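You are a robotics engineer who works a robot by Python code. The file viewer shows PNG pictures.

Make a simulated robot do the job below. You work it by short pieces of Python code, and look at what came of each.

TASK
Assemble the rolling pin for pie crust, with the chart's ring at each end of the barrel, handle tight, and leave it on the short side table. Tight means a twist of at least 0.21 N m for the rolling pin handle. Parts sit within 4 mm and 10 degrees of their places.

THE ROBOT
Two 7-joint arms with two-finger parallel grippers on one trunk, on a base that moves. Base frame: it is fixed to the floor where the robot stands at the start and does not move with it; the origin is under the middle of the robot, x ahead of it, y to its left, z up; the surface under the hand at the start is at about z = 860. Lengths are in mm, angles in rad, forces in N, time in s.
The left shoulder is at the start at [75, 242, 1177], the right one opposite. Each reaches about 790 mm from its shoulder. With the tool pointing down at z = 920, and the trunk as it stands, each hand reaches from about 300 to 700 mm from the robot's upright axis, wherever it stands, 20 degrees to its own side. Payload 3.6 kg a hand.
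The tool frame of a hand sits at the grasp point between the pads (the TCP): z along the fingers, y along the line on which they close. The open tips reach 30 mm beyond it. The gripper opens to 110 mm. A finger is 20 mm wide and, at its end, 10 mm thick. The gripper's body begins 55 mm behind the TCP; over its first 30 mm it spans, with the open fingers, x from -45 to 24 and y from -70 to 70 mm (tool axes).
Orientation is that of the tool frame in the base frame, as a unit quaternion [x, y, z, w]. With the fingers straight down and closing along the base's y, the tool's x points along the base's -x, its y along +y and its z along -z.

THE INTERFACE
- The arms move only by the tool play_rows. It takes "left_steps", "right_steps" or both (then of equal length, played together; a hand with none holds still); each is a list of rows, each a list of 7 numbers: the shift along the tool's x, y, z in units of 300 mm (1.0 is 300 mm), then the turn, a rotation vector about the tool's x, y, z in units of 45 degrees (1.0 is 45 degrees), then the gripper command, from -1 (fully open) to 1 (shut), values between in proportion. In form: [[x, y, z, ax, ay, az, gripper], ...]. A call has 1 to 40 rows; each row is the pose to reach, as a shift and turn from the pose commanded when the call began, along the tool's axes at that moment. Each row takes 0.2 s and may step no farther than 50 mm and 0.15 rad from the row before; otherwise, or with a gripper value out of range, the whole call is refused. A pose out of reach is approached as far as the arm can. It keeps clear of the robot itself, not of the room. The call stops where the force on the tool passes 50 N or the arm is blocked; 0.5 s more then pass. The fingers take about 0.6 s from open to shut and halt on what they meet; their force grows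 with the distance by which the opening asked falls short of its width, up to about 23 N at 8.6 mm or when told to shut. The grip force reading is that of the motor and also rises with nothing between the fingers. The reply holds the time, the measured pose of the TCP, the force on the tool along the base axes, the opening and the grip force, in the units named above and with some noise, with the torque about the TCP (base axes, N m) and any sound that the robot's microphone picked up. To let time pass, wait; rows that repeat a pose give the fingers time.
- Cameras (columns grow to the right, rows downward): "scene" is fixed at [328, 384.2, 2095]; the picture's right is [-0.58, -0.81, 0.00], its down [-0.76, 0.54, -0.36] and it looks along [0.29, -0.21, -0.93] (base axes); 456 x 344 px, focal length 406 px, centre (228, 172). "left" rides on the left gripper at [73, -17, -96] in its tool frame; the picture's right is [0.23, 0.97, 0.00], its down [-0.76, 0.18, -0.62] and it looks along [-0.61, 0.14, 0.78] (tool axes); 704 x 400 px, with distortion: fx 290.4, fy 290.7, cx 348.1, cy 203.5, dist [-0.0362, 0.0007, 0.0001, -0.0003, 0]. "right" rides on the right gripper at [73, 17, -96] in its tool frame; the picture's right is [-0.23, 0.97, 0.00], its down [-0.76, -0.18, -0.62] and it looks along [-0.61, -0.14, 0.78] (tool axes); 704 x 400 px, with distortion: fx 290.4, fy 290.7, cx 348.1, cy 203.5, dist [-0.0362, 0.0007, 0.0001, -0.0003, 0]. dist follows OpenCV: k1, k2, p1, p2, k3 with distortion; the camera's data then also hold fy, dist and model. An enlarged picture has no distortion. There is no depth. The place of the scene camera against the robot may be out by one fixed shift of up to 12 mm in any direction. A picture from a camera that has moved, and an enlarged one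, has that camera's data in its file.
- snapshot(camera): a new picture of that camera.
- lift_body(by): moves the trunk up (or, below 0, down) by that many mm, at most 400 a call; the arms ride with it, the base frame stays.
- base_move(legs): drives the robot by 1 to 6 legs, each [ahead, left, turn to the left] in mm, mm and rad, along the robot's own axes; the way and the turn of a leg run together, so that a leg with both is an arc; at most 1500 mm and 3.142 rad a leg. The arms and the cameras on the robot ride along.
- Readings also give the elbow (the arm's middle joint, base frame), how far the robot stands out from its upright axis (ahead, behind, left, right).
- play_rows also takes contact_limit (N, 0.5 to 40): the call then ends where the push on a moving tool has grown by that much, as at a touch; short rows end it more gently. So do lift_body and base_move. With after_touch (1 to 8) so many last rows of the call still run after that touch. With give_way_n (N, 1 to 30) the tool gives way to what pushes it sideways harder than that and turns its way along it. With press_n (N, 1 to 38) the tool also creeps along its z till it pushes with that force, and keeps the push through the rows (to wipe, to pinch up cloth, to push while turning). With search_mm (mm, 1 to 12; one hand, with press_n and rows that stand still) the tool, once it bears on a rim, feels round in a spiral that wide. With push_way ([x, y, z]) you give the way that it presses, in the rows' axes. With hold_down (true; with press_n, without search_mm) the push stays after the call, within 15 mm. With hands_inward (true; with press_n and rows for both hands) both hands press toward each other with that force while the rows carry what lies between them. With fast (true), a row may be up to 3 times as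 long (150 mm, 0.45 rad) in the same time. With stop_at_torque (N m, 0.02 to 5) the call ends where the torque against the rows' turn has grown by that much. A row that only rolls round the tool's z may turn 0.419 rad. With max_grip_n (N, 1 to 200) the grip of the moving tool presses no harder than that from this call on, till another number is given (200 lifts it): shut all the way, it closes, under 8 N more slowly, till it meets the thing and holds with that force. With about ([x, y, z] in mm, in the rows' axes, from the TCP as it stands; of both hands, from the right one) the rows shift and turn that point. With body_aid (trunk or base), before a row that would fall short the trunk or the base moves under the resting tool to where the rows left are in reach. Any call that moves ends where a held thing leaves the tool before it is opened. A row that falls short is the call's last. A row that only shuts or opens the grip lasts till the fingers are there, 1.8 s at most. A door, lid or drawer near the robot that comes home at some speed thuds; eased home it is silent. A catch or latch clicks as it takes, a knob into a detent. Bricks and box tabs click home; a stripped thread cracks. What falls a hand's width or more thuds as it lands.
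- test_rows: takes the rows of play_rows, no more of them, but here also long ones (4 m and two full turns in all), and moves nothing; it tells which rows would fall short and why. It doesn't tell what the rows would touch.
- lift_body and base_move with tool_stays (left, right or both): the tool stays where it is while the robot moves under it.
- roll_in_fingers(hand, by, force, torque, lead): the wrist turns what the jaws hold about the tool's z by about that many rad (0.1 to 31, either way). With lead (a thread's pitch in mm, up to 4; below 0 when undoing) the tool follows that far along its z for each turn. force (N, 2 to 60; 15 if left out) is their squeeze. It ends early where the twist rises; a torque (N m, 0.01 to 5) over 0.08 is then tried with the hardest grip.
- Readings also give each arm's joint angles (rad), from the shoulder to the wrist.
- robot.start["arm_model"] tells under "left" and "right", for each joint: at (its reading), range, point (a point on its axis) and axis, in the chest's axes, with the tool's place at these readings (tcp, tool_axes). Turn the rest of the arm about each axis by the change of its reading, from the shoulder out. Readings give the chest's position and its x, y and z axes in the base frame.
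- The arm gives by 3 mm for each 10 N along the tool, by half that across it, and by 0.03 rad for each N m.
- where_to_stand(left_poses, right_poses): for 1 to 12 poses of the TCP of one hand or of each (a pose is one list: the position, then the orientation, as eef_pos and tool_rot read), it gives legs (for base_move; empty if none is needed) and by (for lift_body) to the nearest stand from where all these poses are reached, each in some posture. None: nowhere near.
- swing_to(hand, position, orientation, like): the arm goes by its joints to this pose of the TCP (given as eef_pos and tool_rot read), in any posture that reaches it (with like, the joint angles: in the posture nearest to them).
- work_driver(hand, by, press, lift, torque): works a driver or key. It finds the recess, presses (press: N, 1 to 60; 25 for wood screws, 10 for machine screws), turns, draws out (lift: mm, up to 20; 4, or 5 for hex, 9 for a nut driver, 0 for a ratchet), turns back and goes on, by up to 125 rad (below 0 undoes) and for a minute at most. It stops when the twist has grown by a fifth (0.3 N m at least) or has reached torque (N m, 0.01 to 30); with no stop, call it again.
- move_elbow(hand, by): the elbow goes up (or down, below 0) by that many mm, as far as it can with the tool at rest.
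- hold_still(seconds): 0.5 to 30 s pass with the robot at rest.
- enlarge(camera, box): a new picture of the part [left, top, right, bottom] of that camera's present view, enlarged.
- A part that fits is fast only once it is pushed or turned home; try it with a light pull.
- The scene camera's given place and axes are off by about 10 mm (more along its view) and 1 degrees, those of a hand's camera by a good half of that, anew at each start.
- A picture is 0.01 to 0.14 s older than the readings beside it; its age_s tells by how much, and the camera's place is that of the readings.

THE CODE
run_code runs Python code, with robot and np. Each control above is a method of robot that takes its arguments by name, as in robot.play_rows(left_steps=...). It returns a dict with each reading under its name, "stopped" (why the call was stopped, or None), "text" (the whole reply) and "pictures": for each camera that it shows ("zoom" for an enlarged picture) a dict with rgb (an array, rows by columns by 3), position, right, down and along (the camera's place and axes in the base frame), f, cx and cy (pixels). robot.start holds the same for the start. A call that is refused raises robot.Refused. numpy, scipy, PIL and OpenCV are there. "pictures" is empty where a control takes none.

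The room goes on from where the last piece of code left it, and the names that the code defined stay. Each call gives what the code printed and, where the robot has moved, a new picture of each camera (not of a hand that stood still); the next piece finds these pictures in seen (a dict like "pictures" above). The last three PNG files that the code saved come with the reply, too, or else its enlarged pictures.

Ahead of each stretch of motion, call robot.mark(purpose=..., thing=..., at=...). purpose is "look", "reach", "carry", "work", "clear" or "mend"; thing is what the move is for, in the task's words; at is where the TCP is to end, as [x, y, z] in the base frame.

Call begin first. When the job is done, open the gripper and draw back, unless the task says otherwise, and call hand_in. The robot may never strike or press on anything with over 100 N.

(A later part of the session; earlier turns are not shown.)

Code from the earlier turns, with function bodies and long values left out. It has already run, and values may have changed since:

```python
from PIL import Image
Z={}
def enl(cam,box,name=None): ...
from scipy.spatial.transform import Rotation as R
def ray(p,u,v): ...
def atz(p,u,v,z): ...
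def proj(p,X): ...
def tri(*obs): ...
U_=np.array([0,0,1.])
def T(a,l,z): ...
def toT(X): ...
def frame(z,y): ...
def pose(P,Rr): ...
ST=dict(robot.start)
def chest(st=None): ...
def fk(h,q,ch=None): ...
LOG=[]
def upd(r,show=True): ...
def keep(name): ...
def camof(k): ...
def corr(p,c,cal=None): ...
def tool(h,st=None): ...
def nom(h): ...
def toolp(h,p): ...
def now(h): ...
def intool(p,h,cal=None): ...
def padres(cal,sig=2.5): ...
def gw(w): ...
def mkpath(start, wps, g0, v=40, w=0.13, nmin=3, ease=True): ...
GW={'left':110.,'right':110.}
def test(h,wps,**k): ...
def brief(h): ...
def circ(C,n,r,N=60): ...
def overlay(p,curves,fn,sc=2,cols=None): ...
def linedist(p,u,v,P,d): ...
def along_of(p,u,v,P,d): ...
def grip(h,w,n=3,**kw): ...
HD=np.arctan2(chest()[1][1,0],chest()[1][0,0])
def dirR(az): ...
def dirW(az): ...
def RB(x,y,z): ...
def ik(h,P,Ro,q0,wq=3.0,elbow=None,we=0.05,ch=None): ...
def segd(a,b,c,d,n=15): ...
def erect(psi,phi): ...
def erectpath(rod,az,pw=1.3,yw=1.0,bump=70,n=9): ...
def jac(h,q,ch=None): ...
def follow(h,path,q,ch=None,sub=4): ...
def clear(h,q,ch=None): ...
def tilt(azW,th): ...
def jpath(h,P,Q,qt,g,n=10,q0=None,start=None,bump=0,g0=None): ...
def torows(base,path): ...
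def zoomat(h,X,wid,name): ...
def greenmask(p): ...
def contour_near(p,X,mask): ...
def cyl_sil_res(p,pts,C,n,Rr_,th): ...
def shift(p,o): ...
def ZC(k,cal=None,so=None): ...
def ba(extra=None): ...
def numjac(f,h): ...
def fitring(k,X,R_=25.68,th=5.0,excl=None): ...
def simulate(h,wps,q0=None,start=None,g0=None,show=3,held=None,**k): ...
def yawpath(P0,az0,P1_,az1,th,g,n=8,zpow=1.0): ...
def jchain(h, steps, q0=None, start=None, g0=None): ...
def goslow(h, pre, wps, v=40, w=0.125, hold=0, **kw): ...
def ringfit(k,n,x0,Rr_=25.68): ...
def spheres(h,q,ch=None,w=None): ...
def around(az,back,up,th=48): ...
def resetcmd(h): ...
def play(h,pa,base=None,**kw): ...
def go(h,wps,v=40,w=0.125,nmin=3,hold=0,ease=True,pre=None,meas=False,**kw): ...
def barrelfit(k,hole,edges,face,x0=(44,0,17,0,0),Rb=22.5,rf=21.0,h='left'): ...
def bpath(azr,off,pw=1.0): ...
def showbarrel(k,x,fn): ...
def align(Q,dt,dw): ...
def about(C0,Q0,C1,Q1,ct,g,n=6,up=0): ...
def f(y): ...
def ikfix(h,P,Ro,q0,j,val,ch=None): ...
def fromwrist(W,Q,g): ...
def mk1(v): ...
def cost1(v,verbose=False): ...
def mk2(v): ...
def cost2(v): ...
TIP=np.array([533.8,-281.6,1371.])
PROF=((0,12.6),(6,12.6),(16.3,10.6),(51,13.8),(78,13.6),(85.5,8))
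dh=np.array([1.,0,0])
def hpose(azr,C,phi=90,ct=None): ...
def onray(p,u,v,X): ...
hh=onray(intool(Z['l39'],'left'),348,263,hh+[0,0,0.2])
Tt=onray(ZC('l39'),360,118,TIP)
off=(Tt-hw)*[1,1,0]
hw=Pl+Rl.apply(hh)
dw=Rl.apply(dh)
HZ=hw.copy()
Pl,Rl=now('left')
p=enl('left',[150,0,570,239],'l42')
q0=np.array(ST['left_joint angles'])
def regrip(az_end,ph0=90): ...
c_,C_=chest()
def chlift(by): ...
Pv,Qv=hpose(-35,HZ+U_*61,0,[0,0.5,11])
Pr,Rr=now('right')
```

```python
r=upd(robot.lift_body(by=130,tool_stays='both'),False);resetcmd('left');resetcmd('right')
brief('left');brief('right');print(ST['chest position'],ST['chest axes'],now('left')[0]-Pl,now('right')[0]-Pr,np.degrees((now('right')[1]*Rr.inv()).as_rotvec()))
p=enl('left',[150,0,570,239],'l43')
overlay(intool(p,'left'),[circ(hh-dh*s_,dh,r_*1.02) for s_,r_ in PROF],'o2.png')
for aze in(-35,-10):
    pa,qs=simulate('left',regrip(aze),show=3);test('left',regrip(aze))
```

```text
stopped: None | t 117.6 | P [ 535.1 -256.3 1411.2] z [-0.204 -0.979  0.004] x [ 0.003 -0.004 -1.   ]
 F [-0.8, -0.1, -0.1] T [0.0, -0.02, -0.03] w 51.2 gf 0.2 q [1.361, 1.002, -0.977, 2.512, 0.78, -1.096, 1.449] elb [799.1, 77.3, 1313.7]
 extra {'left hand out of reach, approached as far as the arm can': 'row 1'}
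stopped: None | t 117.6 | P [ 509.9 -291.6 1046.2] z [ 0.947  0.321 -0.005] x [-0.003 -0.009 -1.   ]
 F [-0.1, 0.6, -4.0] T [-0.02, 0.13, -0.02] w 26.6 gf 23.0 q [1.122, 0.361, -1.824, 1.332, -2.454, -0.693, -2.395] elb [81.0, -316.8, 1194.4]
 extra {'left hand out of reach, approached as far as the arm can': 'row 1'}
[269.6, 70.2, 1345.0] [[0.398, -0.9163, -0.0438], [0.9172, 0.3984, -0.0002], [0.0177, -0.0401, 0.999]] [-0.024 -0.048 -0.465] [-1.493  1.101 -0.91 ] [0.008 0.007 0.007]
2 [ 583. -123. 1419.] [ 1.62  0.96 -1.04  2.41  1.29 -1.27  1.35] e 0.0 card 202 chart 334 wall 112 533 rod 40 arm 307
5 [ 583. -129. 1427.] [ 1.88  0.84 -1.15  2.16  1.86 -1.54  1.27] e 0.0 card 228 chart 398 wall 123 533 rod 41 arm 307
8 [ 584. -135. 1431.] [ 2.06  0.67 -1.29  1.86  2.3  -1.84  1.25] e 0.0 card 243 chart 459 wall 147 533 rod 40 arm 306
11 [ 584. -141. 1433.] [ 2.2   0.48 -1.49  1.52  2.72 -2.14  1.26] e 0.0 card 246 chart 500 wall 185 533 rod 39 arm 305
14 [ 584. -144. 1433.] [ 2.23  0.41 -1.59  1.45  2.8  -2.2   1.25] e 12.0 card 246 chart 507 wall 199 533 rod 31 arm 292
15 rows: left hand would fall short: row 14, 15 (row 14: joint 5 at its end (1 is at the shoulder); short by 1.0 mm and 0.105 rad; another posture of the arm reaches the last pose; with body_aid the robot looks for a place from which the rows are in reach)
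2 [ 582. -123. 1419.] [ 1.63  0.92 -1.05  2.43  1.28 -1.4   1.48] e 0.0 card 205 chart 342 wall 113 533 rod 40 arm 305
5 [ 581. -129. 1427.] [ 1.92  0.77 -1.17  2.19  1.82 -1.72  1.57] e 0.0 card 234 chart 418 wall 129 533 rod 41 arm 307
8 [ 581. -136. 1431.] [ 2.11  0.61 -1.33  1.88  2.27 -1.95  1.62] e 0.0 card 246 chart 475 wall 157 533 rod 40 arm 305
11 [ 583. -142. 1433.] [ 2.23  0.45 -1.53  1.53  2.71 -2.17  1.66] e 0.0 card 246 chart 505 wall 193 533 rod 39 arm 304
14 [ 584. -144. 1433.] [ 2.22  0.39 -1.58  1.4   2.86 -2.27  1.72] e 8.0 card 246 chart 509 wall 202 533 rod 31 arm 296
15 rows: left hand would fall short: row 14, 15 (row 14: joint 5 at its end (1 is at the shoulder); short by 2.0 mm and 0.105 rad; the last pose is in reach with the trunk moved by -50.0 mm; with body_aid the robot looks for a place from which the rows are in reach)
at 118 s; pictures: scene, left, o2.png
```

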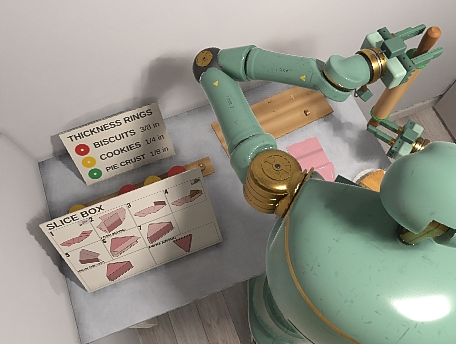

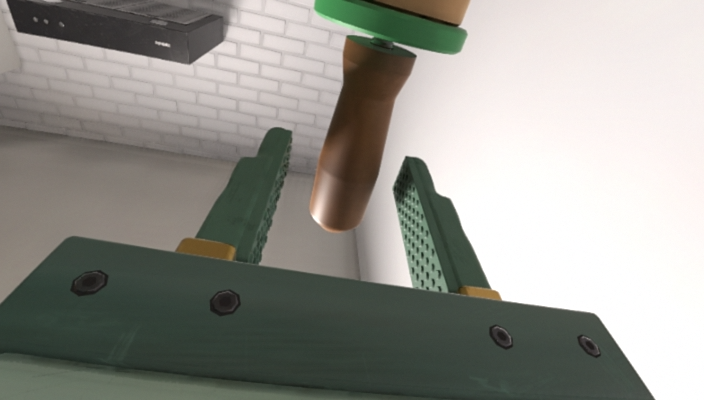

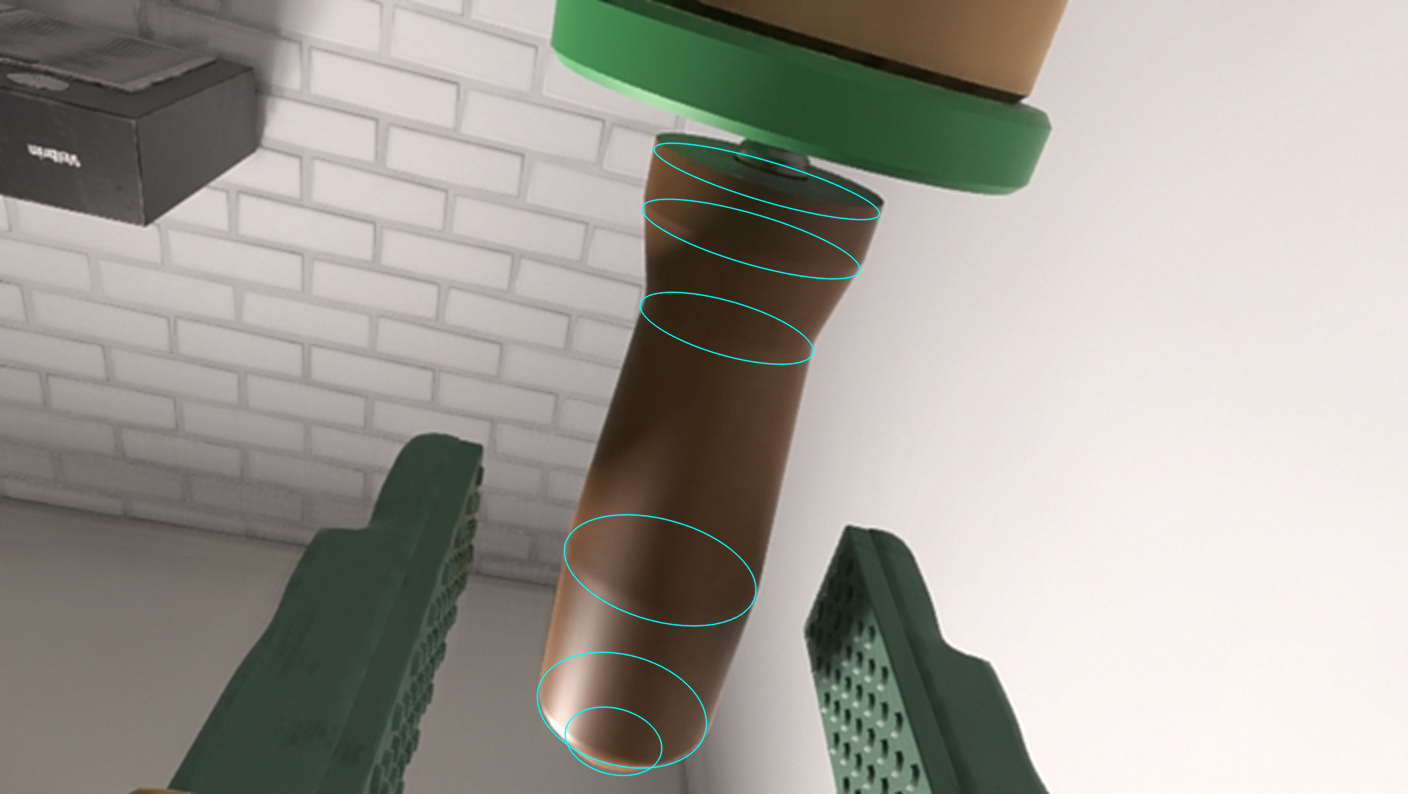

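```python
Pl,Rl=now('left');HZ=Pl+Rl.apply(onray(intool(Z['l43'],'left'),386,84,hh));print(HZ)
def regrip(ph_a,ph_b,aze=-35):
    return [(*hpose(aze,HZ+U_*(51+10*(1-ph/90)),ph,[0,0.5,24-13*(1-ph/90)]),52) for ph in np.linspace(ph_a,ph_b,8)[1:]]
test('left',regrip(90,22))
r=go('left',regrip(90,22))
r=upd(robot.lift_body(by=95,tool_stays='both'),False);resetcmd('left');resetcmd('right')
brief('left');brief('right');print(ST['chest position'])
p=zoomat('left',HZ+U_*20,380,'l44')
overlay(ZC('l44'),[circ(HZ+U_*s_,U_,r_*1.02) for s_,r_ in PROF]+[circ(HZ-U_*8,U_,25.7)],'o2.png')
pa,qs=simulate('left',regrip(22,0),show=2);test('left',regrip(22,0))
```

```text
[ 531.67  -280.563 1359.406]
12 rows: every row is in reach
stopped: None | t 120.4 | P [ 532.7 -276.2 1432.1] z [-0.075 -0.365 -0.928] x [ 0.181  0.91  -0.372]
 F [-0.2, 0.0, 0.3] T [0.01, 0.0, -0.02] w 51.2 gf 0.1 q [2.145, 0.564, -1.398, 1.665, 2.539, -2.009, 1.255] elb [725.3, -12.5, 1491.0]
 extra {"left joints allow a turn about the tool's z of": [4.887, -2.269]}
 err [ 0.4 -1.   1. ] [0.16 0.12 0.28]
stopped: the arm was blocked (the scanner: something stands in the trunk's way); the commanded pose is now the measured one | t 121.0 | P [ 532.7 -276.3 1431.7] z [-0.077 -0.365 -0.928] x [ 0.178  0.911 -0.373]
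 F [-0.2, -0.2, 0.3] T [-0.01, -0.02, 0.01] w 51.2 gf 0.0 q [2.143, 0.564, -1.398, 1.667, 2.536, -2.005, 1.257] elb [723.3, -14.0, 1490.9]
 extra {'stops so far': 1}
stopped: the arm was blocked (the scanner: something stands in the trunk's way); the commanded pose is now the measured one | t 121.0 | P [ 510.7 -292.8 1048.6] z [ 0.947  0.321 -0.005] x [-0.002 -0.009 -1.   ]
 F [0.0, 0.6, -3.3] T [-0.01, 0.07, 0.03] w 26.6 gf 22.7 q [1.124, 0.363, -1.824, 1.333, -2.454, -0.693, -2.395] elb [80.9, -318.4, 1196.0]
 extra {'stops so far': 1}
[269.6, 70.0, 1344.9]
1 [ 583. -141. 1432.] [ 2.19  0.49 -1.48  1.54  2.71 -2.13  1.26] e 0.0 card 246 chart 499 wall 183 533 rod 37 arm 303
3 [ 583. -143. 1431.] [ 2.51  0.42 -2.    1.36  2.85 -1.87  0.86] e 56.0 card 246 chart 515 wall 219 533 rod 53 arm 335
4 [ 583. -144. 1431.] [ 2.22  0.4  -1.58  1.41  2.85 -2.26  1.28] e 8.0 card 246 chart 508 wall 201 533 rod 32 arm 296
5 rows: left hand would fall short: row 4, 5 (row 4: joint 5 at its end (1 is at the shoulder); short by 1.0 mm and 0.087 rad; another posture of the arm reaches the last pose; with body_aid the robot looks for a place from which the rows are in reach)
at 121 s; pictures: scene, right, left, o2.png
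```

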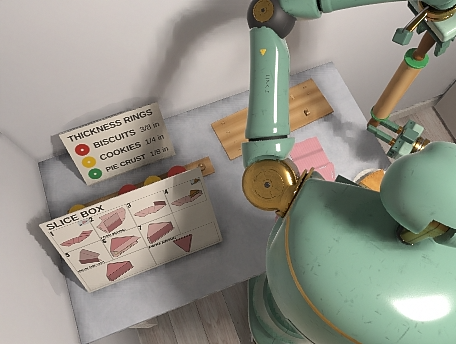

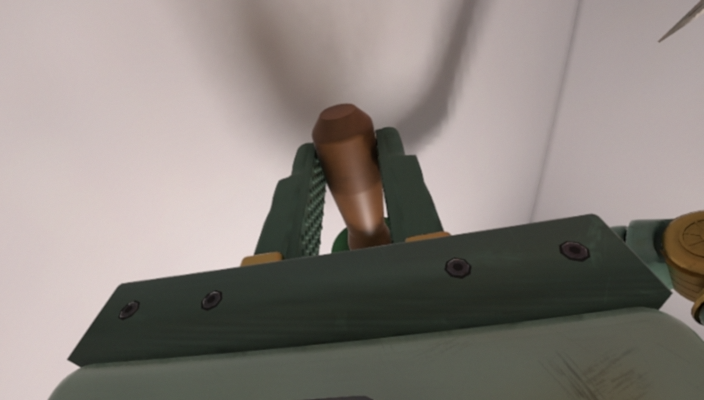

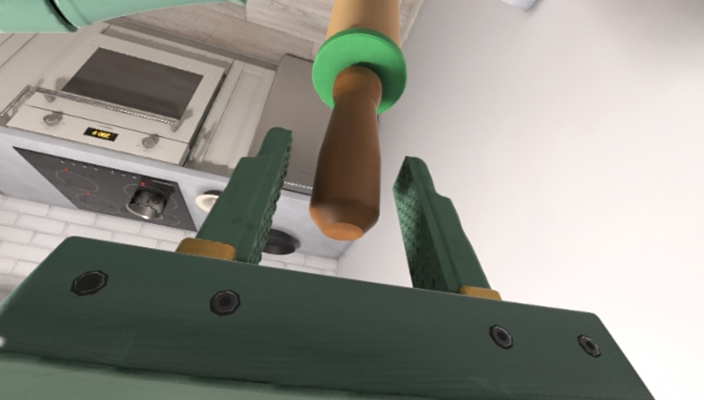

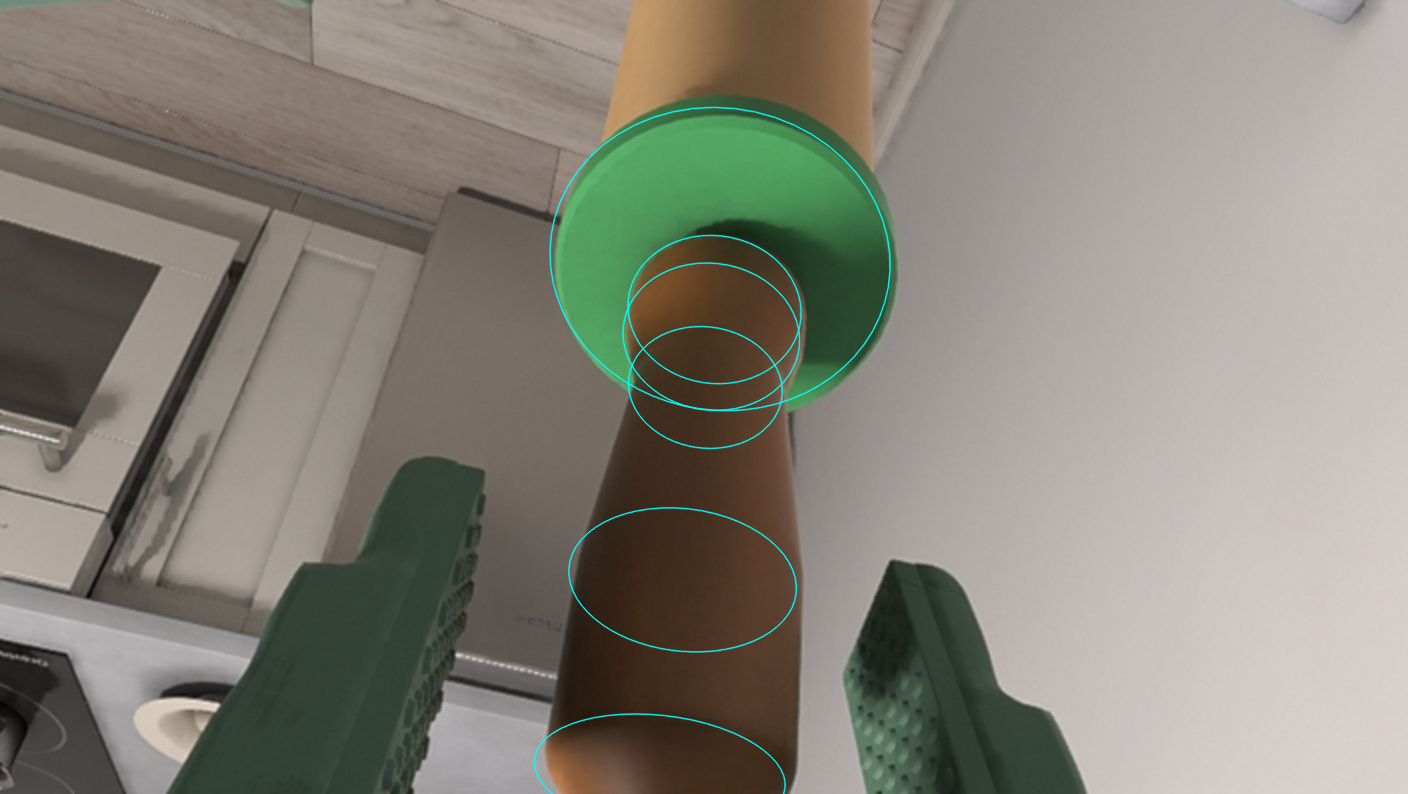

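```python
Pr,Rr=now('right');Gc=Pr+Rr.apply([0,0,22.6])
Pv,Qv=hpose(-35,HZ+U_*61,0,[0,0.5,11])
def xf(leanaz,lean,d):
    Rt=R.from_rotvec(np.cross(U_,dirR(leanaz))*np.radians(lean));dv=dirR(0)*d[0]+dirR(90)*d[1]+U_*d[2]
    return lambda P,Q:(Gc+dv+Rt.apply(P-Gc),Rt*Q)
for la,le,d in((175,8,(0,0,-20)),(175,10,(0,0,-20)),(175,12,(0,0,-20)),(175,10,(40,0,-20)),(175,12,(50,0,-20)),(200,10,(30,0,-20)),(150,10,(30,0,-20)),(175,0,(-50,-200,-100)),(175,0,(-50,-200,-130))):
    F=xf(la,le,d);P_,Q_=F(Pv,Qv);q=np.array([2.3,0.3,-1.8,1.3,2.7,-2.2,1.3])
    for v3 in(-1.7,-1.4):
        q,e=ikfix('left',P_,Q_,q,2,v3);print(la,le,d,q.round(2),round(e,1))
    P_,Q_=F(Pr,Rr);qr,e=ik('right',P_,Q_,np.array(ST['right_joint angles']),0.3);print('   right',qr.round(2),round(e,1),'cam',toT(P_+Q_.apply([100,17,-105])).round())
```

```text
175 8 (0, 0, -20) [ 2.37  0.5  -1.7   1.73  2.8  -2.02  1.28] 0.0
175 8 (0, 0, -20) [ 2.14  0.5  -1.4   1.73  2.84 -2.33  1.57] 0.0
   right [ 1.08  0.33 -1.81  1.25 -2.49 -0.74 -2.5 ] 0.0 cam [ 476. -216.  928.]
175 10 (0, 0, -20) [ 2.4   0.53 -1.7   1.81  2.77 -1.97  1.3 ] 0.0
175 10 (0, 0, -20) [ 2.16  0.53 -1.4   1.81  2.81 -2.28  1.58] 0.0
   right [ 1.07  0.33 -1.8   1.25 -2.5  -0.74 -2.53] 0.0 cam [ 478. -219.  928.]
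175 12 (0, 0, -20) [ 2.42  0.56 -1.7   1.89  2.74 -1.93  1.32] 0.0
175 12 (0, 0, -20) [ 2.18  0.55 -1.4   1.89  2.78 -2.23  1.6 ] 0.0
   right [ 1.07  0.34 -1.79  1.25 -2.51 -0.73 -2.56] 0.0 cam [ 480. -222.  928.]
175 10 (40, 0, -20) [ 2.33  0.49 -1.7   1.67  2.73 -2.01  1.23] 0.0
175 10 (40, 0, -20) [ 2.11  0.48 -1.4   1.67  2.76 -2.32  1.5 ] 0.0
   right [ 1.11  0.24 -1.82  1.03 -2.49 -0.89 -2.38] 0.0 cam [ 503. -250.  928.]
175 12 (50, 0, -20) [ 2.34  0.51 -1.7   1.72  2.69 -1.97  1.23] 0.0
175 12 (50, 0, -20) [ 2.11  0.5  -1.4   1.72  2.71 -2.28  1.5 ] 0.0
   right [ 1.11  0.21 -1.82  0.96 -2.49 -0.93 -2.37] 0.0 cam [ 511. -261.  928.]
200 10 (30, 0, -20) [ 2.34  0.37 -1.7   1.61  2.78 -2.08  1.31] 0.0
200 10 (30, 0, -20) [ 2.11  0.36 -1.4   1.61  2.82 -2.43  1.63] 0.0
   right [ 1.06  0.24 -1.79  1.01 -2.46 -0.96 -2.39] 0.0 cam [ 503. -238.  919.]
150 10 (30, 0, -20) [ 2.33  0.6  -1.7   1.71  2.74 -1.98  1.16] 0.0
150 10 (30, 0, -20) [ 2.1   0.59 -1.4   1.71  2.76 -2.26  1.41] 0.0
   right [ 1.15  0.29 -1.86  1.16 -2.51 -0.74 -2.42] 0.0 cam [ 489. -244.  937.]
175 0 (-50, -200, -100) [ 2.17 -0.13 -1.7   1.23  2.78 -1.93  1.33] 0.0
175 0 (-50, -200, -100) [ 1.95 -0.13 -1.4   1.23  2.66 -2.25  1.62] 0.0
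   right [ 0.93  0.69 -1.89  1.2  -2.44 -1.24 -2.29] 0.0 cam [ 280. -286.  849.]
175 0 (-50, -200, -130) [ 2.11 -0.11 -1.7   1.29  2.69 -1.87  1.35] 0.0
175 0 (-50, -200, -130) [ 1.87 -0.12 -1.4   1.29  2.57 -2.21  1.63] 0.0
   right [ 0.87  0.6  -1.87  1.03 -2.42 -1.34 -2.26] 0.0 cam [ 280. -286.  819.]
at 121 s; pictures: none, as the robot has not moved
```

```python
p=enl('left',[230,150,470,286],'l45')
HZ=HZ+now('left')[1].apply([0,0.6,0])
n=8;ts=(1-np.cos(np.linspace(0,np.pi,n+1)[1:]))/2;pl=[];pr=[]
for t in ts:
    F=xf(175,8*t,np.array([55,0,-45])*t);ph=22*(1-t)
    pl.append((*F(*hpose(-35,HZ+U_*(51+10*(1-ph/90)),ph,[0,0.5,24-11*(1-ph/90)])),52));pr.append((*F(Pr,Rr),0))
print(follow('left',pl,ST['left_joint angles'])[-1].round(2),follow('right',pr,ST['right_joint angles'])[-1].round(2),toT(pr[-1][0]+pr[-1][1].apply([100,17,-105])).round())
rl=torows(now('left'),pl);rr=torows((Pr,Rr),pr)
tt=robot.test_rows(left_steps=rl,right_steps=rr)['text'];print(tt)
if 'every row' in tt:
    robot.mark(purpose='reach',thing='loose rolling pin handle',at=[float(u) for u in pl[-1][0]])
    r=upd(robot.play_rows(left_steps=rl+rl[-1:],right_steps=rr+rr[-1:]),False);resetcmd('left');resetcmd('right')
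    brief('left');brief('right');print(now('left')[0]-pl[-1][0],now('right')[0]-pr[-1][0])
    HZ2,Qz=F(HZ,R.identity());AXS=Qz.apply(U_)
    p=enl('left',[120,0,600,273],'l46')
    overlay(ZC('l46'),[circ(HZ2+AXS*s_,AXS,r_*1.02) for s_,r_ in PROF]+[circ(HZ2-AXS*8,AXS,25.7),circ(HZ2-AXS*120,AXS,22.5),circ(HZ2-AXS*247,AXS,25.7)],'o2.png')
    Image.fromarray(Z['l45']['rgb']).save('s.png')
```

```text
[ 2.15  0.46 -1.57  1.58  2.68 -2.15  1.29] [ 1.06  0.13 -1.84  0.78 -2.47 -1.05 -2.26] [ 510. -259.  903.]
every row is in reach
stopped: None | t 123.8 | P [ 538.  -280.8 1383.4] z [ 0.046 -0.134 -0.99 ] x [ 0.203  0.971 -0.122]
 F [0.0, 0.0, -0.4] T [0.0, 0.0, 0.01] w 51.2 gf 0.0 q [2.157, 0.461, -1.573, 1.574, 2.684, -2.15, 1.283] elb [701.4, -36.9, 1496.4]
 extra {"left joints allow a turn about the tool's z of": [4.712, -2.269], "right joints allow a turn about the tool's z of": [5.411, -0.873], 'stops so far': 1}
stopped: None | t 123.8 | P [ 531.  -342.9 1004.2] z [ 0.948  0.32  -0.001] x [ 0.048 -0.146 -0.988]
 F [0.1, -0.9, -5.4] T [-0.16, 0.06, -0.02] w 26.6 gf 23.0 q [1.063, 0.143, -1.831, 0.794, -2.471, -1.038, -2.267] elb [144.5, -292.9, 1174.3]
 extra {"left joints allow a turn about the tool's z of": [4.712, -2.269], "right joints allow a turn about the tool's z of": [5.411, -0.873], 'stops so far': 1}
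[ 1.326 -0.585 -0.543] [-1.541  0.347  0.587]
at 124 s; pictures: scene, right, left, o2.png, s.png
```

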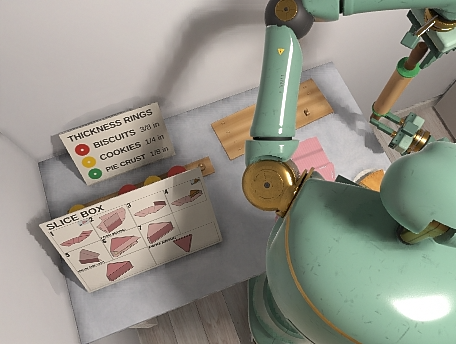

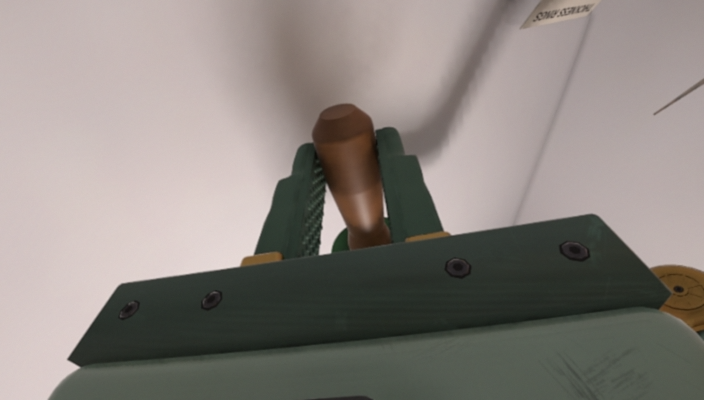

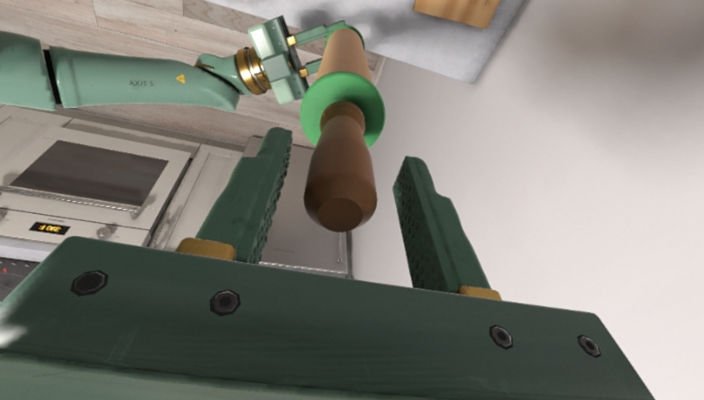

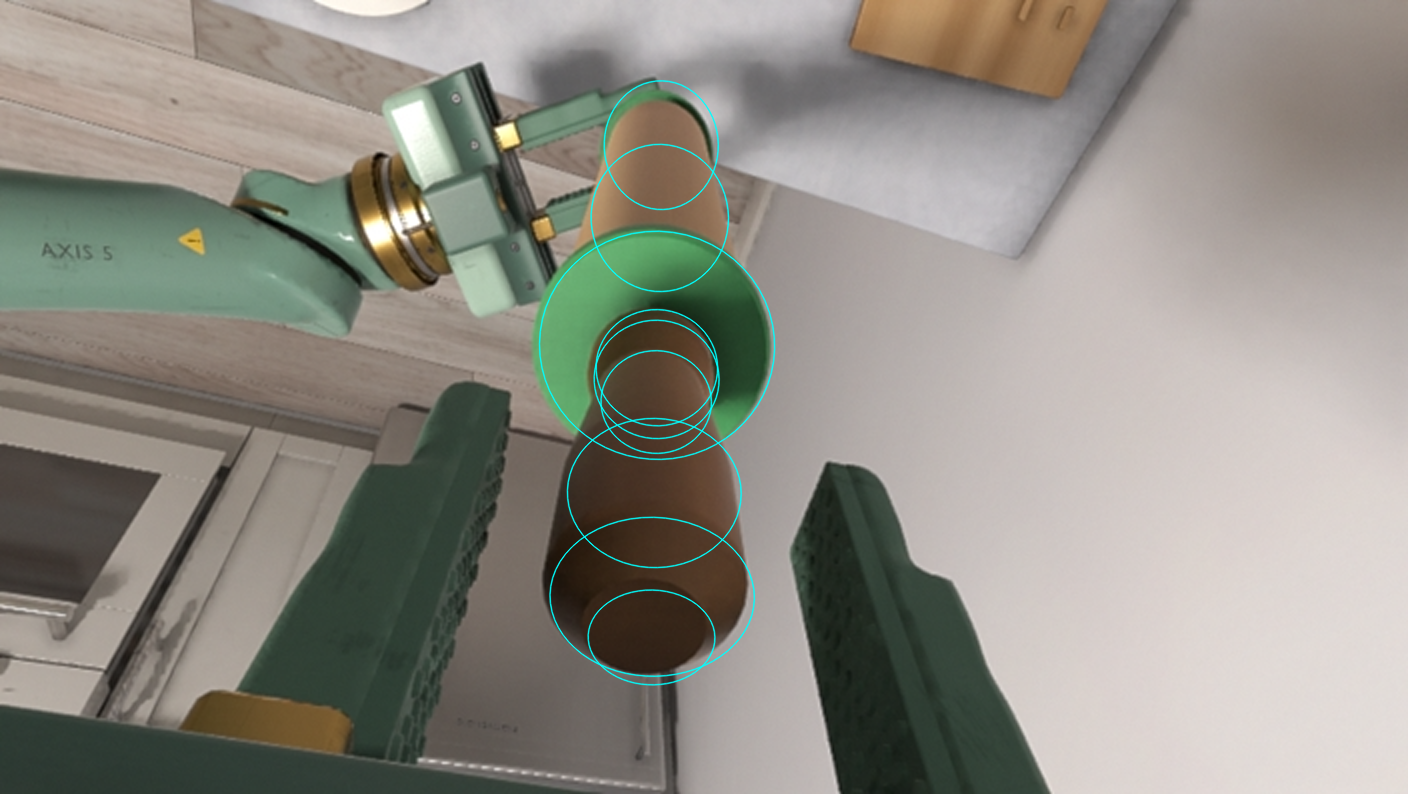

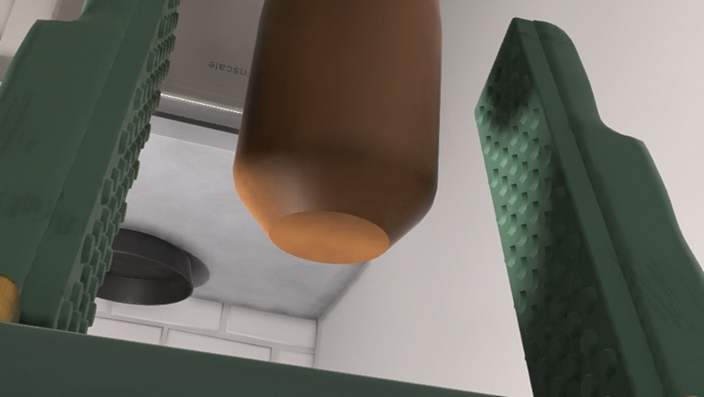

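```python
print('len',along_of(ZC('l45'),329,237,HZ,U_))
Lh=along_of(ZC('l45'),329,237,HZ,U_)
pt=intool(Z['l46'],'left');Pl,Rl=now('left');hz_t=Rl.inv().apply(HZ2-Pl);print(hz_t,atz(pt,322,314,hz_t[2]-Lh),Rl.inv().apply(AXS))
p=zoomat('left',HZ2,150,'l47');p=zoomat('scene',HZ2,76,'s16')
robot.mark(purpose='work',thing='loose rolling pin handle',at=[float(u) for u in Pl-AXS*6])
r=upd(robot.roll_in_fingers(hand='left',by=6.28,force=12,torque=0.3,lead=1.5));resetcmd('left')
print(Rl.inv().apply(now('left')[0]-Pl),np.degrees((Rl.inv()*now('left')[1]).as_rotvec()))
p=zoomat('left',HZ2,150,'l48');p=zoomat('scene',HZ2,76,'s17')
Image.fromarray(np.hstack([Z['l47']['rgb'],Z['l48']['rgb']])).save('o.png');Image.fromarray(np.hstack([Z['s16']['rgb'],Z['s17']['rgb']])).save('s.png')
```

```text
len 84.02791064142069
[ 0.36  -1.083 73.323] [  0.618  -1.895 -10.705] [-0.002  0.003 -1.   ]
time_s: 137.0
left_eef_pos: [539.0, -282.7, 1385.5]
left_tool_rot: [-0.629, 0.774, -0.066, -0.024]
left_force: [0.0, 0.6, 0.0]
left_mean force: [0.03, 0.09, -0.29]
left_wrist_torque: [0.01, 0.03, -0.01]
left_gripper_width: 42.5
left_gripper_force: 0.0
left_joint angles: [2.021, 0.445, -1.386, 1.567, 2.707, -2.358, -1.695]
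left_elbow: [704.1, -52.6, 1466.2]
right_eef_pos: [531.0, -342.9, 1002.2]
right_tool_rot: [-0.166, 0.688, 0.063, 0.704]
right_force: [0.1, 0.0, -4.3]
right_mean force: [-0.35, -0.01, -3.87]
right_wrist_torque: [-0.15, 0.06, -0.02]
right_gripper_width: 26.6
right_gripper_force: 23.1
right_joint angles: [1.061, 0.141, -1.829, 0.791, -2.47, -1.042, -2.265]
right_elbow: [143.8, -288.0, 1171.8]
trunk travel left (down, up): [-458.0, 305.0]
robot x, y, heading: [258.9, 87.4, -1.159]
stands out: [553.0, 324.0, 419.0, 332.0]
chest position: [269.6, 69.9, 1344.9]
chest axes: [[0.398, -0.9163, -0.044], [0.9172, 0.3984, -0.0001], [0.0177, -0.0403, 0.999]]
stops so far: 1
fingers rolled: 6.283
strokes: 3
[-0.906 -1.144 -0.389] [  -0.327    0.274 -179.705]
at 137 s; pictures: scene, left, o.png, s.png
```

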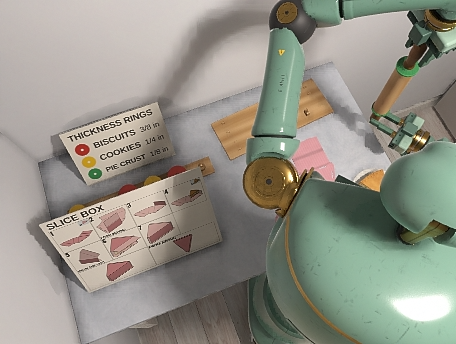

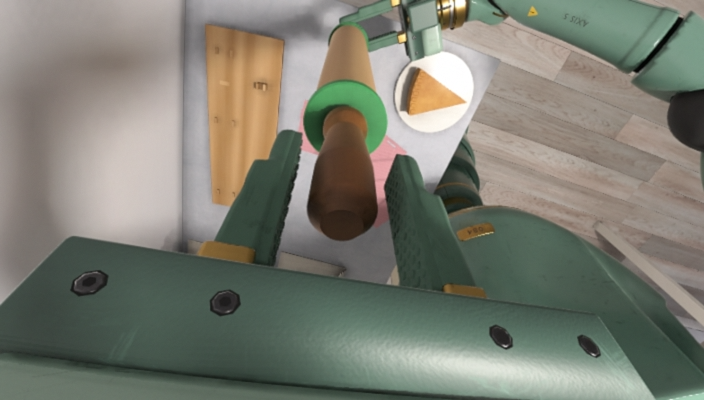

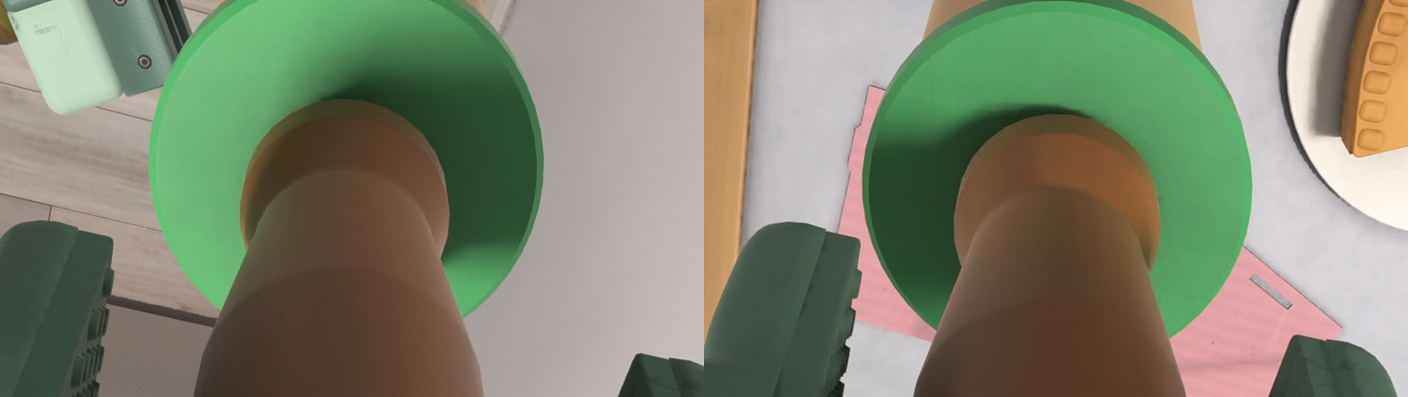

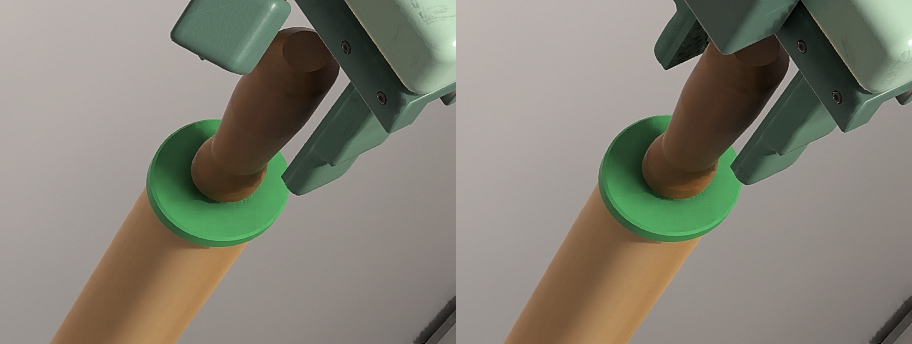

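```python
keep('v5');p=enl('left',[504,200,704,380],'l49')
Pl,Rl=now('left')
r=upd(robot.roll_in_fingers(hand='left',by=30,force=12,torque=0.3,lead=1.5));resetcmd('left')
print(Rl.inv().apply(now('left')[0]-Pl),np.degrees((Rl.inv()*now('left')[1]).as_rotvec()))
p=zoomat('left',HZ2,150,'l50');p=zoomat('scene',HZ2,76,'s18')
```

```text
time_s: 191.8
left_eef_pos: [540.9, -282.6, 1383.4]
left_tool_rot: [0.796, -0.601, 0.055, 0.041]
left_force: [-0.6, 0.3, -0.1]
left_mean force: [0.12, -0.06, -0.52]
left_wrist_torque: [-0.02, 0.02, -0.03]
left_gripper_width: 42.8
left_gripper_force: 0.1
left_joint angles: [2.126, 0.468, -1.541, 1.573, 2.681, -2.175, -1.365]
left_elbow: [705.3, -38.5, 1487.5]
right_eef_pos: [532.1, -341.1, 1003.6]
right_tool_rot: [-0.166, 0.688, 0.062, 0.703]
right_force: [0.3, -0.6, -4.8]
right_mean force: [0.24, 0.0, -4.47]
right_wrist_torque: [-0.12, 0.07, -0.01]
right_gripper_width: 26.6
right_gripper_force: 22.8
right_joint angles: [1.063, 0.143, -1.831, 0.796, -2.471, -1.037, -2.265]
right_elbow: [143.0, -291.1, 1174.3]
trunk travel left (down, up): [-458.0, 305.0]
robot x, y, heading: [258.9, 87.4, -1.159]
stands out: [554.0, 324.0, 420.0, 333.0]
chest position: [269.6, 69.9, 1344.9]
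chest axes: [[0.398, -0.9163, -0.044], [0.9172, 0.3984, -0.0001], [0.0177, -0.0403, 0.999]]
stops so far: 1
fingers rolled: 19.216
strokes: 9
stopped: it turns too hard, or the strokes slip, at about 0.26 N m
[-2.596 -3.413  3.107] [ -0.496  -0.031 -27.787]
at 192 s; pictures: scene, left, 611_zoom.png, 618_zoom.png, 620_zoom.png
```

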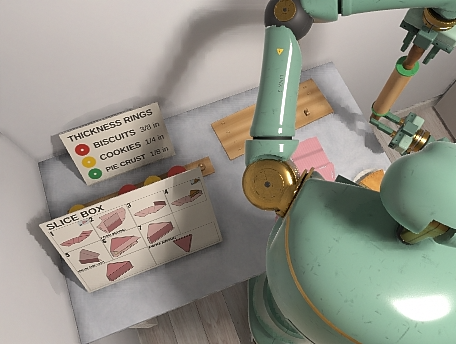

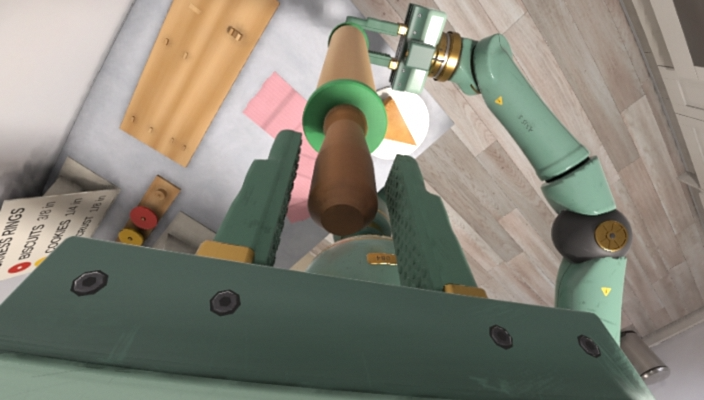

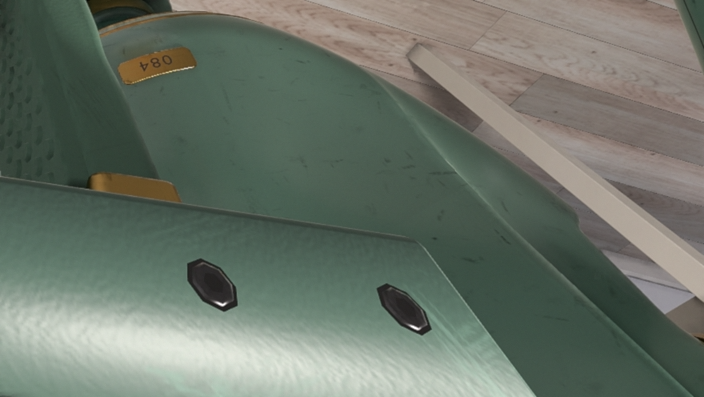

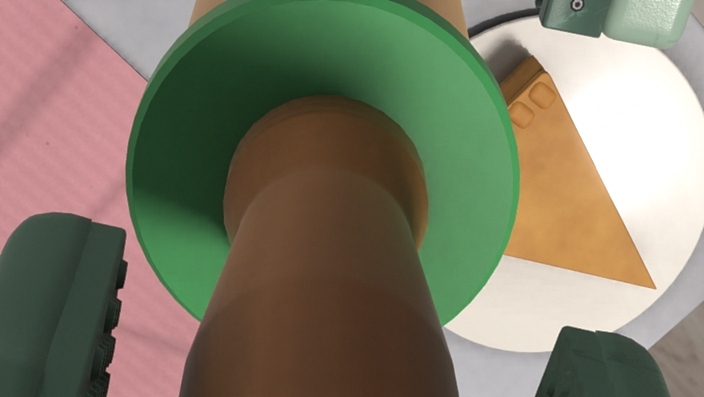

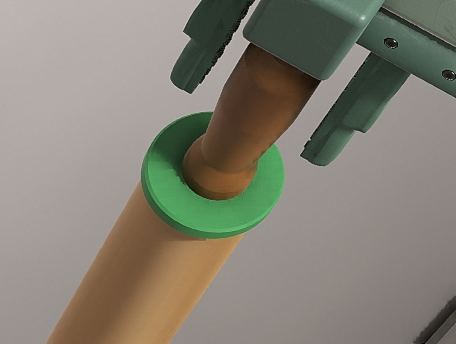

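```python
def tw():
    Pl,Rl=now('left');Pr,Rr=now('right');a=Rl.apply([0,0,1])
    TL=np.array(ST['left_wrist_torque'])@a;TR=(np.array(ST['right_wrist_torque'])-np.cross(Rr.apply([0,0,0.0226]),np.array(ST['right_force'])))@a
    print('twist L %.3f R %.3f'%(TL,TR),'stop',ST['stopped'],'w',ST['left_gripper_width'],ST['left_gripper_force'],{k:v for k,v in LOG[-1].items() if 'sound' in k or 'torque' in k and 'wrist' not in k})
tw()
robot.mark(purpose='work',thing='loose rolling pin handle',at=[float(u) for u in now('left')[0]])
r=upd(robot.play_rows(left_steps=[[0,0,0,0,0,0,1]]*2+[[0,0,0,0,0,a/(np.pi/4),1] for a in(0.05,0.1,0.16,0.22,0.28)],max_grip_n=200),False);GW['left']=0;tw()
for i in range(2):
    r=upd(robot.play_rows(left_steps=[[0,0,0,0,0,a/(np.pi/4),1] for a in(0.05,0.1)]),False);tw()
resetcmd('left')
p=zoomat('left',HZ2,150,'l51');p=zoomat('scene',HZ2,76,'s19');p=enl('right',[240,100,480,236],'r17')
```

```text
twist L 0.026 R -0.004 stop it turns too hard, or the strokes slip, at about 0.26 N m w 42.8 0.1 {}
twist L -0.325 R 0.291 stop None w 27.0 23.3 {}
twist L -0.339 R 0.350 stop None w 27.1 23.3 {}
twist L -0.274 R 0.304 stop None w 27.0 23.3 {}
at 196 s; pictures: scene, left, 636_zoom.png, 638_zoom.png, 639_zoom.png
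```

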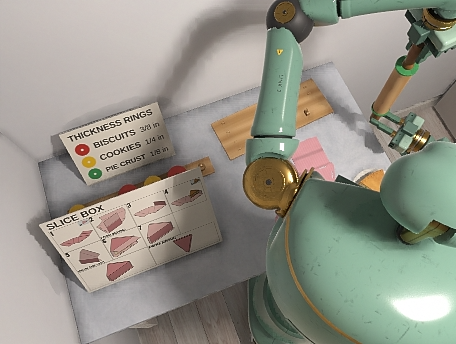

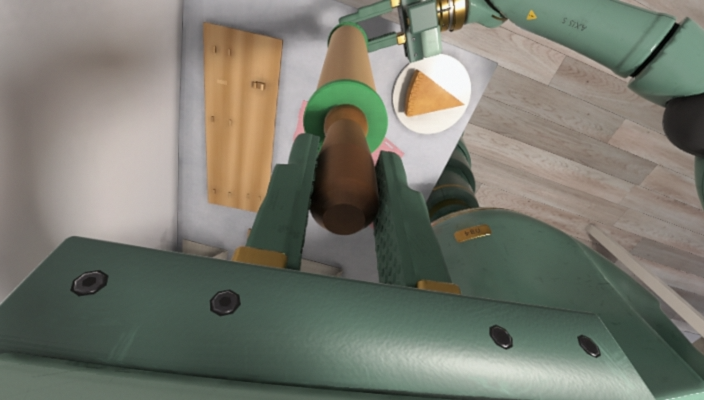

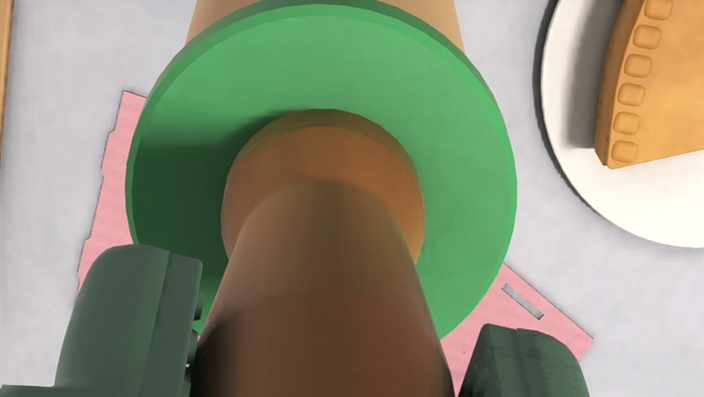

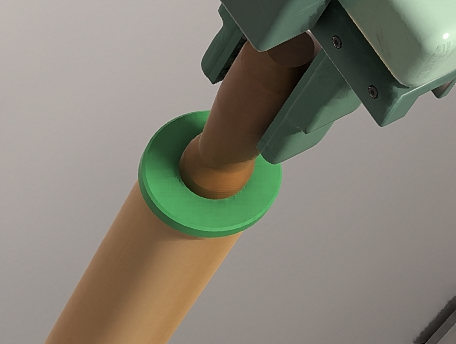

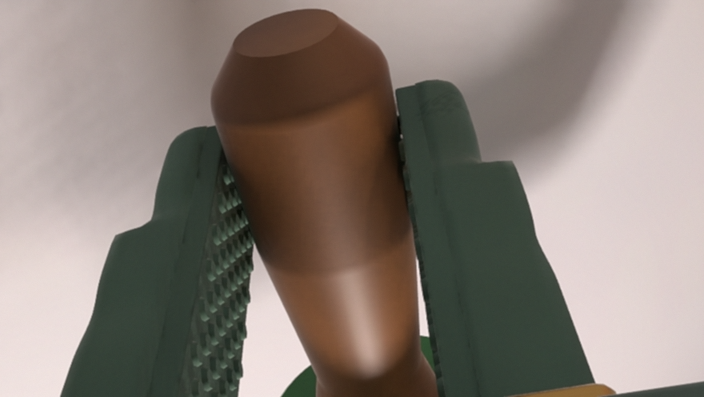

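```python
print('legs',toT(atz(ZC('l49'),420,57,0)).round(),toT(atz(ZC('r14'),305,178,0)).round(), 'wall base',toT(atz(ZC('r14'),190,95,0)).round(),toT(atz(ZC('r14'),335,290,0)).round(),toT(atz(ZC('l49'),640,262,0)).round())
Pl,Rl=now('left');Pr,Rr=now('right');Gc=Pr+Rr.apply([0,0,22.8]);Tc=Pl+Rl.apply([-1,0.5,10])
AXS=(Tc-Gc)/np.linalg.norm(Tc-Gc);MID=Gc+AXS*(60.6+6+117.5);print(AXS,MID,np.linalg.norm(Tc-Gc))
Ql=align(R.identity(),U_,AXS);xw=Ql.inv().apply(Rl.apply([1,0,0]));az_s=np.degrees(np.arctan2(xw[1],xw[0]));print(az_s)
def tobar(aze):
    w=[]
    for th,s_,zc,f,g in((12,0,11,0.1,62),(30,0,13,0.3,74),(50,8,15,0.55,80),(70,45,16,0.8,80),(85,120,17,0.95,80),(90,np.linalg.norm(Tc-MID),15,1,76)):
        Q=Ql*tilt(az_s+(aze-az_s)*f,th);w.append((Tc-AXS*s_-Q.apply([0,0.5,zc]),Q,g))
    return w
TIP=Tc+AXS*23;HF=Gc+AXS*60
for azr in(-45,-60,-75):
    wl=tobar(np.degrees(HD)+azr);pa,qs=simulate('left',wl,show=3,v=30);test('left',wl)
```

```text
legs [-1105.   381.     0.] [-1090.   841.     0.] wall base [-882.  967.    0.] [-1517.   899.     0.] [-2461.   915.     0.]
[-0.034  0.152  0.988] [ 547.98  -308.369 1185.02 ] 372.4648016551697
-101.22098353053666
2 [ 593. -136. 1381.] [ 1.89  0.6  -1.21  1.83  2.38 -2.13 -1.77] e 0.0 card 241 chart 449 wall 146 533 rod 7 arm 305
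5 [ 593. -131. 1380.] [ 1.63  0.73 -0.96  2.13  1.97 -1.87 -1.89] e 0.0 card 219 chart 375 wall 122 533 rod 7 arm 308
8 [ 595. -129. 1360.] [ 1.22  0.84 -0.71  2.36  1.47 -1.48 -2.13] e 0.0 card 168 chart 285 wall 120 533 rod 7 arm 294
11 [ 601. -135. 1293.] [ 0.61  0.86 -0.55  2.39  0.85 -0.81 -2.5 ] e 0.0 card 69 chart 212 wall 162 505 rod 7 arm 237
14 [ 607. -147. 1207.] [ 0.33  0.78 -0.59  2.18  0.54 -0.23 -2.82] e 0.0 card 14 chart 212 wall 206 477 rod 7 arm 158
16 [ 609. -152. 1183.] [ 0.31  0.76 -0.62  2.1   0.48 -0.09 -2.89] e 0.0 card 9 chart 214 wall 212 477 rod 7 arm 133
16 rows: every row is in reach
2 [ 593. -136. 1381.] [ 1.88  0.6  -1.2   1.83  2.38 -2.14 -1.8 ] e 0.0 card 240 chart 447 wall 145 533 rod 7 arm 305
5 [ 594. -131. 1380.] [ 1.59  0.73 -0.9   2.1   2.   -1.87 -2.02] e 0.0 card 215 chart 368 wall 122 533 rod 7 arm 308
8 [ 597. -129. 1362.] [ 1.13  0.81 -0.59  2.27  1.65 -1.45 -2.41] e 0.0 card 159 chart 276 wall 125 533 rod 7 arm 296
11 [ 604. -136. 1296.] [ 0.92  1.08 -0.86  2.26  1.29 -0.43 -2.95] e 0.0 card 120 chart 232 wall 130 484 rod 6 arm 240
14 [ 611. -149. 1208.] [ 1.01  1.06 -1.35  2.03  0.77  0.27 -3.  ] e 0.0 card 122 chart 234 wall 129 494 rod 6 arm 159
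16 [ 613. -153. 1184.] [ 0.96  1.02 -1.36  1.95  0.67  0.37 -3.  ] e 0.0 card 114 chart 228 wall 133 501 rod 7 arm 135
16 rows: every row is in reach
2 [ 593. -136. 1381.] [ 1.88  0.59 -1.2   1.82  2.4  -2.15 -1.83] e 0.0 card 240 chart 448 wall 146 533 rod 7 arm 305
5 [ 594. -132. 1381.] [ 1.59  0.71 -0.89  2.05  2.08 -1.91 -2.1 ] e 0.0 card 217 chart 372 wall 124 533 rod 7 arm 308
8 [ 598. -130. 1369.] [ 1.19  0.77 -0.57  2.17  1.86 -1.57 -2.54] e 0.0 card 170 chart 291 wall 125 533 rod 8 arm 302
11 [ 605. -134. 1322.] [ 0.65  0.2   0.05  2.14  1.91 -1.9  -3.  ] e 0.0 card 150 chart 332 wall 174 533 rod 7 arm 263
14 [ 613. -146. 1237.] [ 0.63 -0.39  0.6   1.91  2.36 -2.81 -2.99] e 6.0 card 226 chart 417 wall 138 533 rod 3 arm 191
17 [ 616. -155. 1184.] [ 0.59 -0.39  0.64  1.81  2.42 -2.84 -2.99] e 20.0 card 223 chart 401 wall 133 533 rod 8 arm 159
17 rows: left hand would fall short: row 14, 15, 16, 17 (row 14: the arm would meet the robot's body; short by 26.0 mm and 0.087 rad; another posture of the arm reaches the last pose; with body_aid the robot looks for a place from which the rows are in reach)
at 196 s; pictures: scene
```

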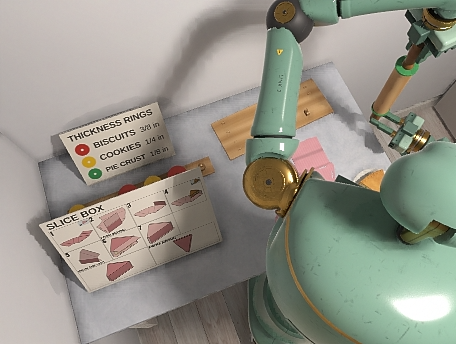

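```python
def tobar(aze,the=90):
    w=[]
    for th,s_,zc,f,g in((12,0,11,0.1,62),(30,0,13,0.3,74),(50,8,15,0.55,80),(66,45,16,0.8,80),((66+3*the)/4,120,17,0.95,80),(the,np.linalg.norm(Tc-MID),15,1,76)):
        Q=Ql*tilt(az_s+(aze-az_s)*f,th);w.append((Tc-AXS*s_-Q.apply([0,0.5,zc]),Q,g))
    return w
def pinclear(q):
    S=[s for s in spheres('left',q) if s[2]!='finger'];pp=np.linspace(Gc,Tc+AXS*23,40)
    return round(min(np.min(np.linalg.norm(pp-c,axis=1))-r_ for c,r_,n in S))
for azr,the in((-25,90),(-10,90),(-35,72),(-20,72),(-5,72)):
    wl=tobar(np.degrees(HD)+azr,the);pa,qs=simulate('left',wl,show=0,v=30)
    print(azr,the,qs[-1].round(2),np.array(qs)[:,3].max().round(2),'card',min(clear('left',q)['card'][0] for q in qs),'pin',min(pinclear(q) for q in qs));test('left',wl)
```

```text
-25 90 [ 0.54  0.8  -1.06  2.21 -0.65 -0.84 -1.37] 2.51 card 47 pin 32
16 rows: every row is in reach
-10 90 [ 1.    0.72 -1.64  2.21 -0.33 -1.65 -0.95] 2.51 card 132 pin 32
16 rows: left hand would fall short: row 11, 12 (row 11: joint 4 at its end (1 is at the shoulder); short by 7.0 mm and 0.035 rad; another posture of the arm reaches the last pose; with body_aid the robot looks for a place from which the rows are in reach)
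-35 72 [ 0.54  0.84 -0.82  2.3   0.3  -0.79 -2.15] 2.46 card 51 pin 32
15 rows: every row is in reach
-20 72 [ 0.88  0.83 -1.29  2.35  0.07 -1.3  -1.46] 2.51 card 108 pin 32
15 rows: every row is in reach
-5 72 [ 1.19  0.67 -1.64  2.32  0.31 -1.91 -0.92] 2.51 card 167 pin 32
16 rows: every row is in reach
at 196 s; pictures: scene
```

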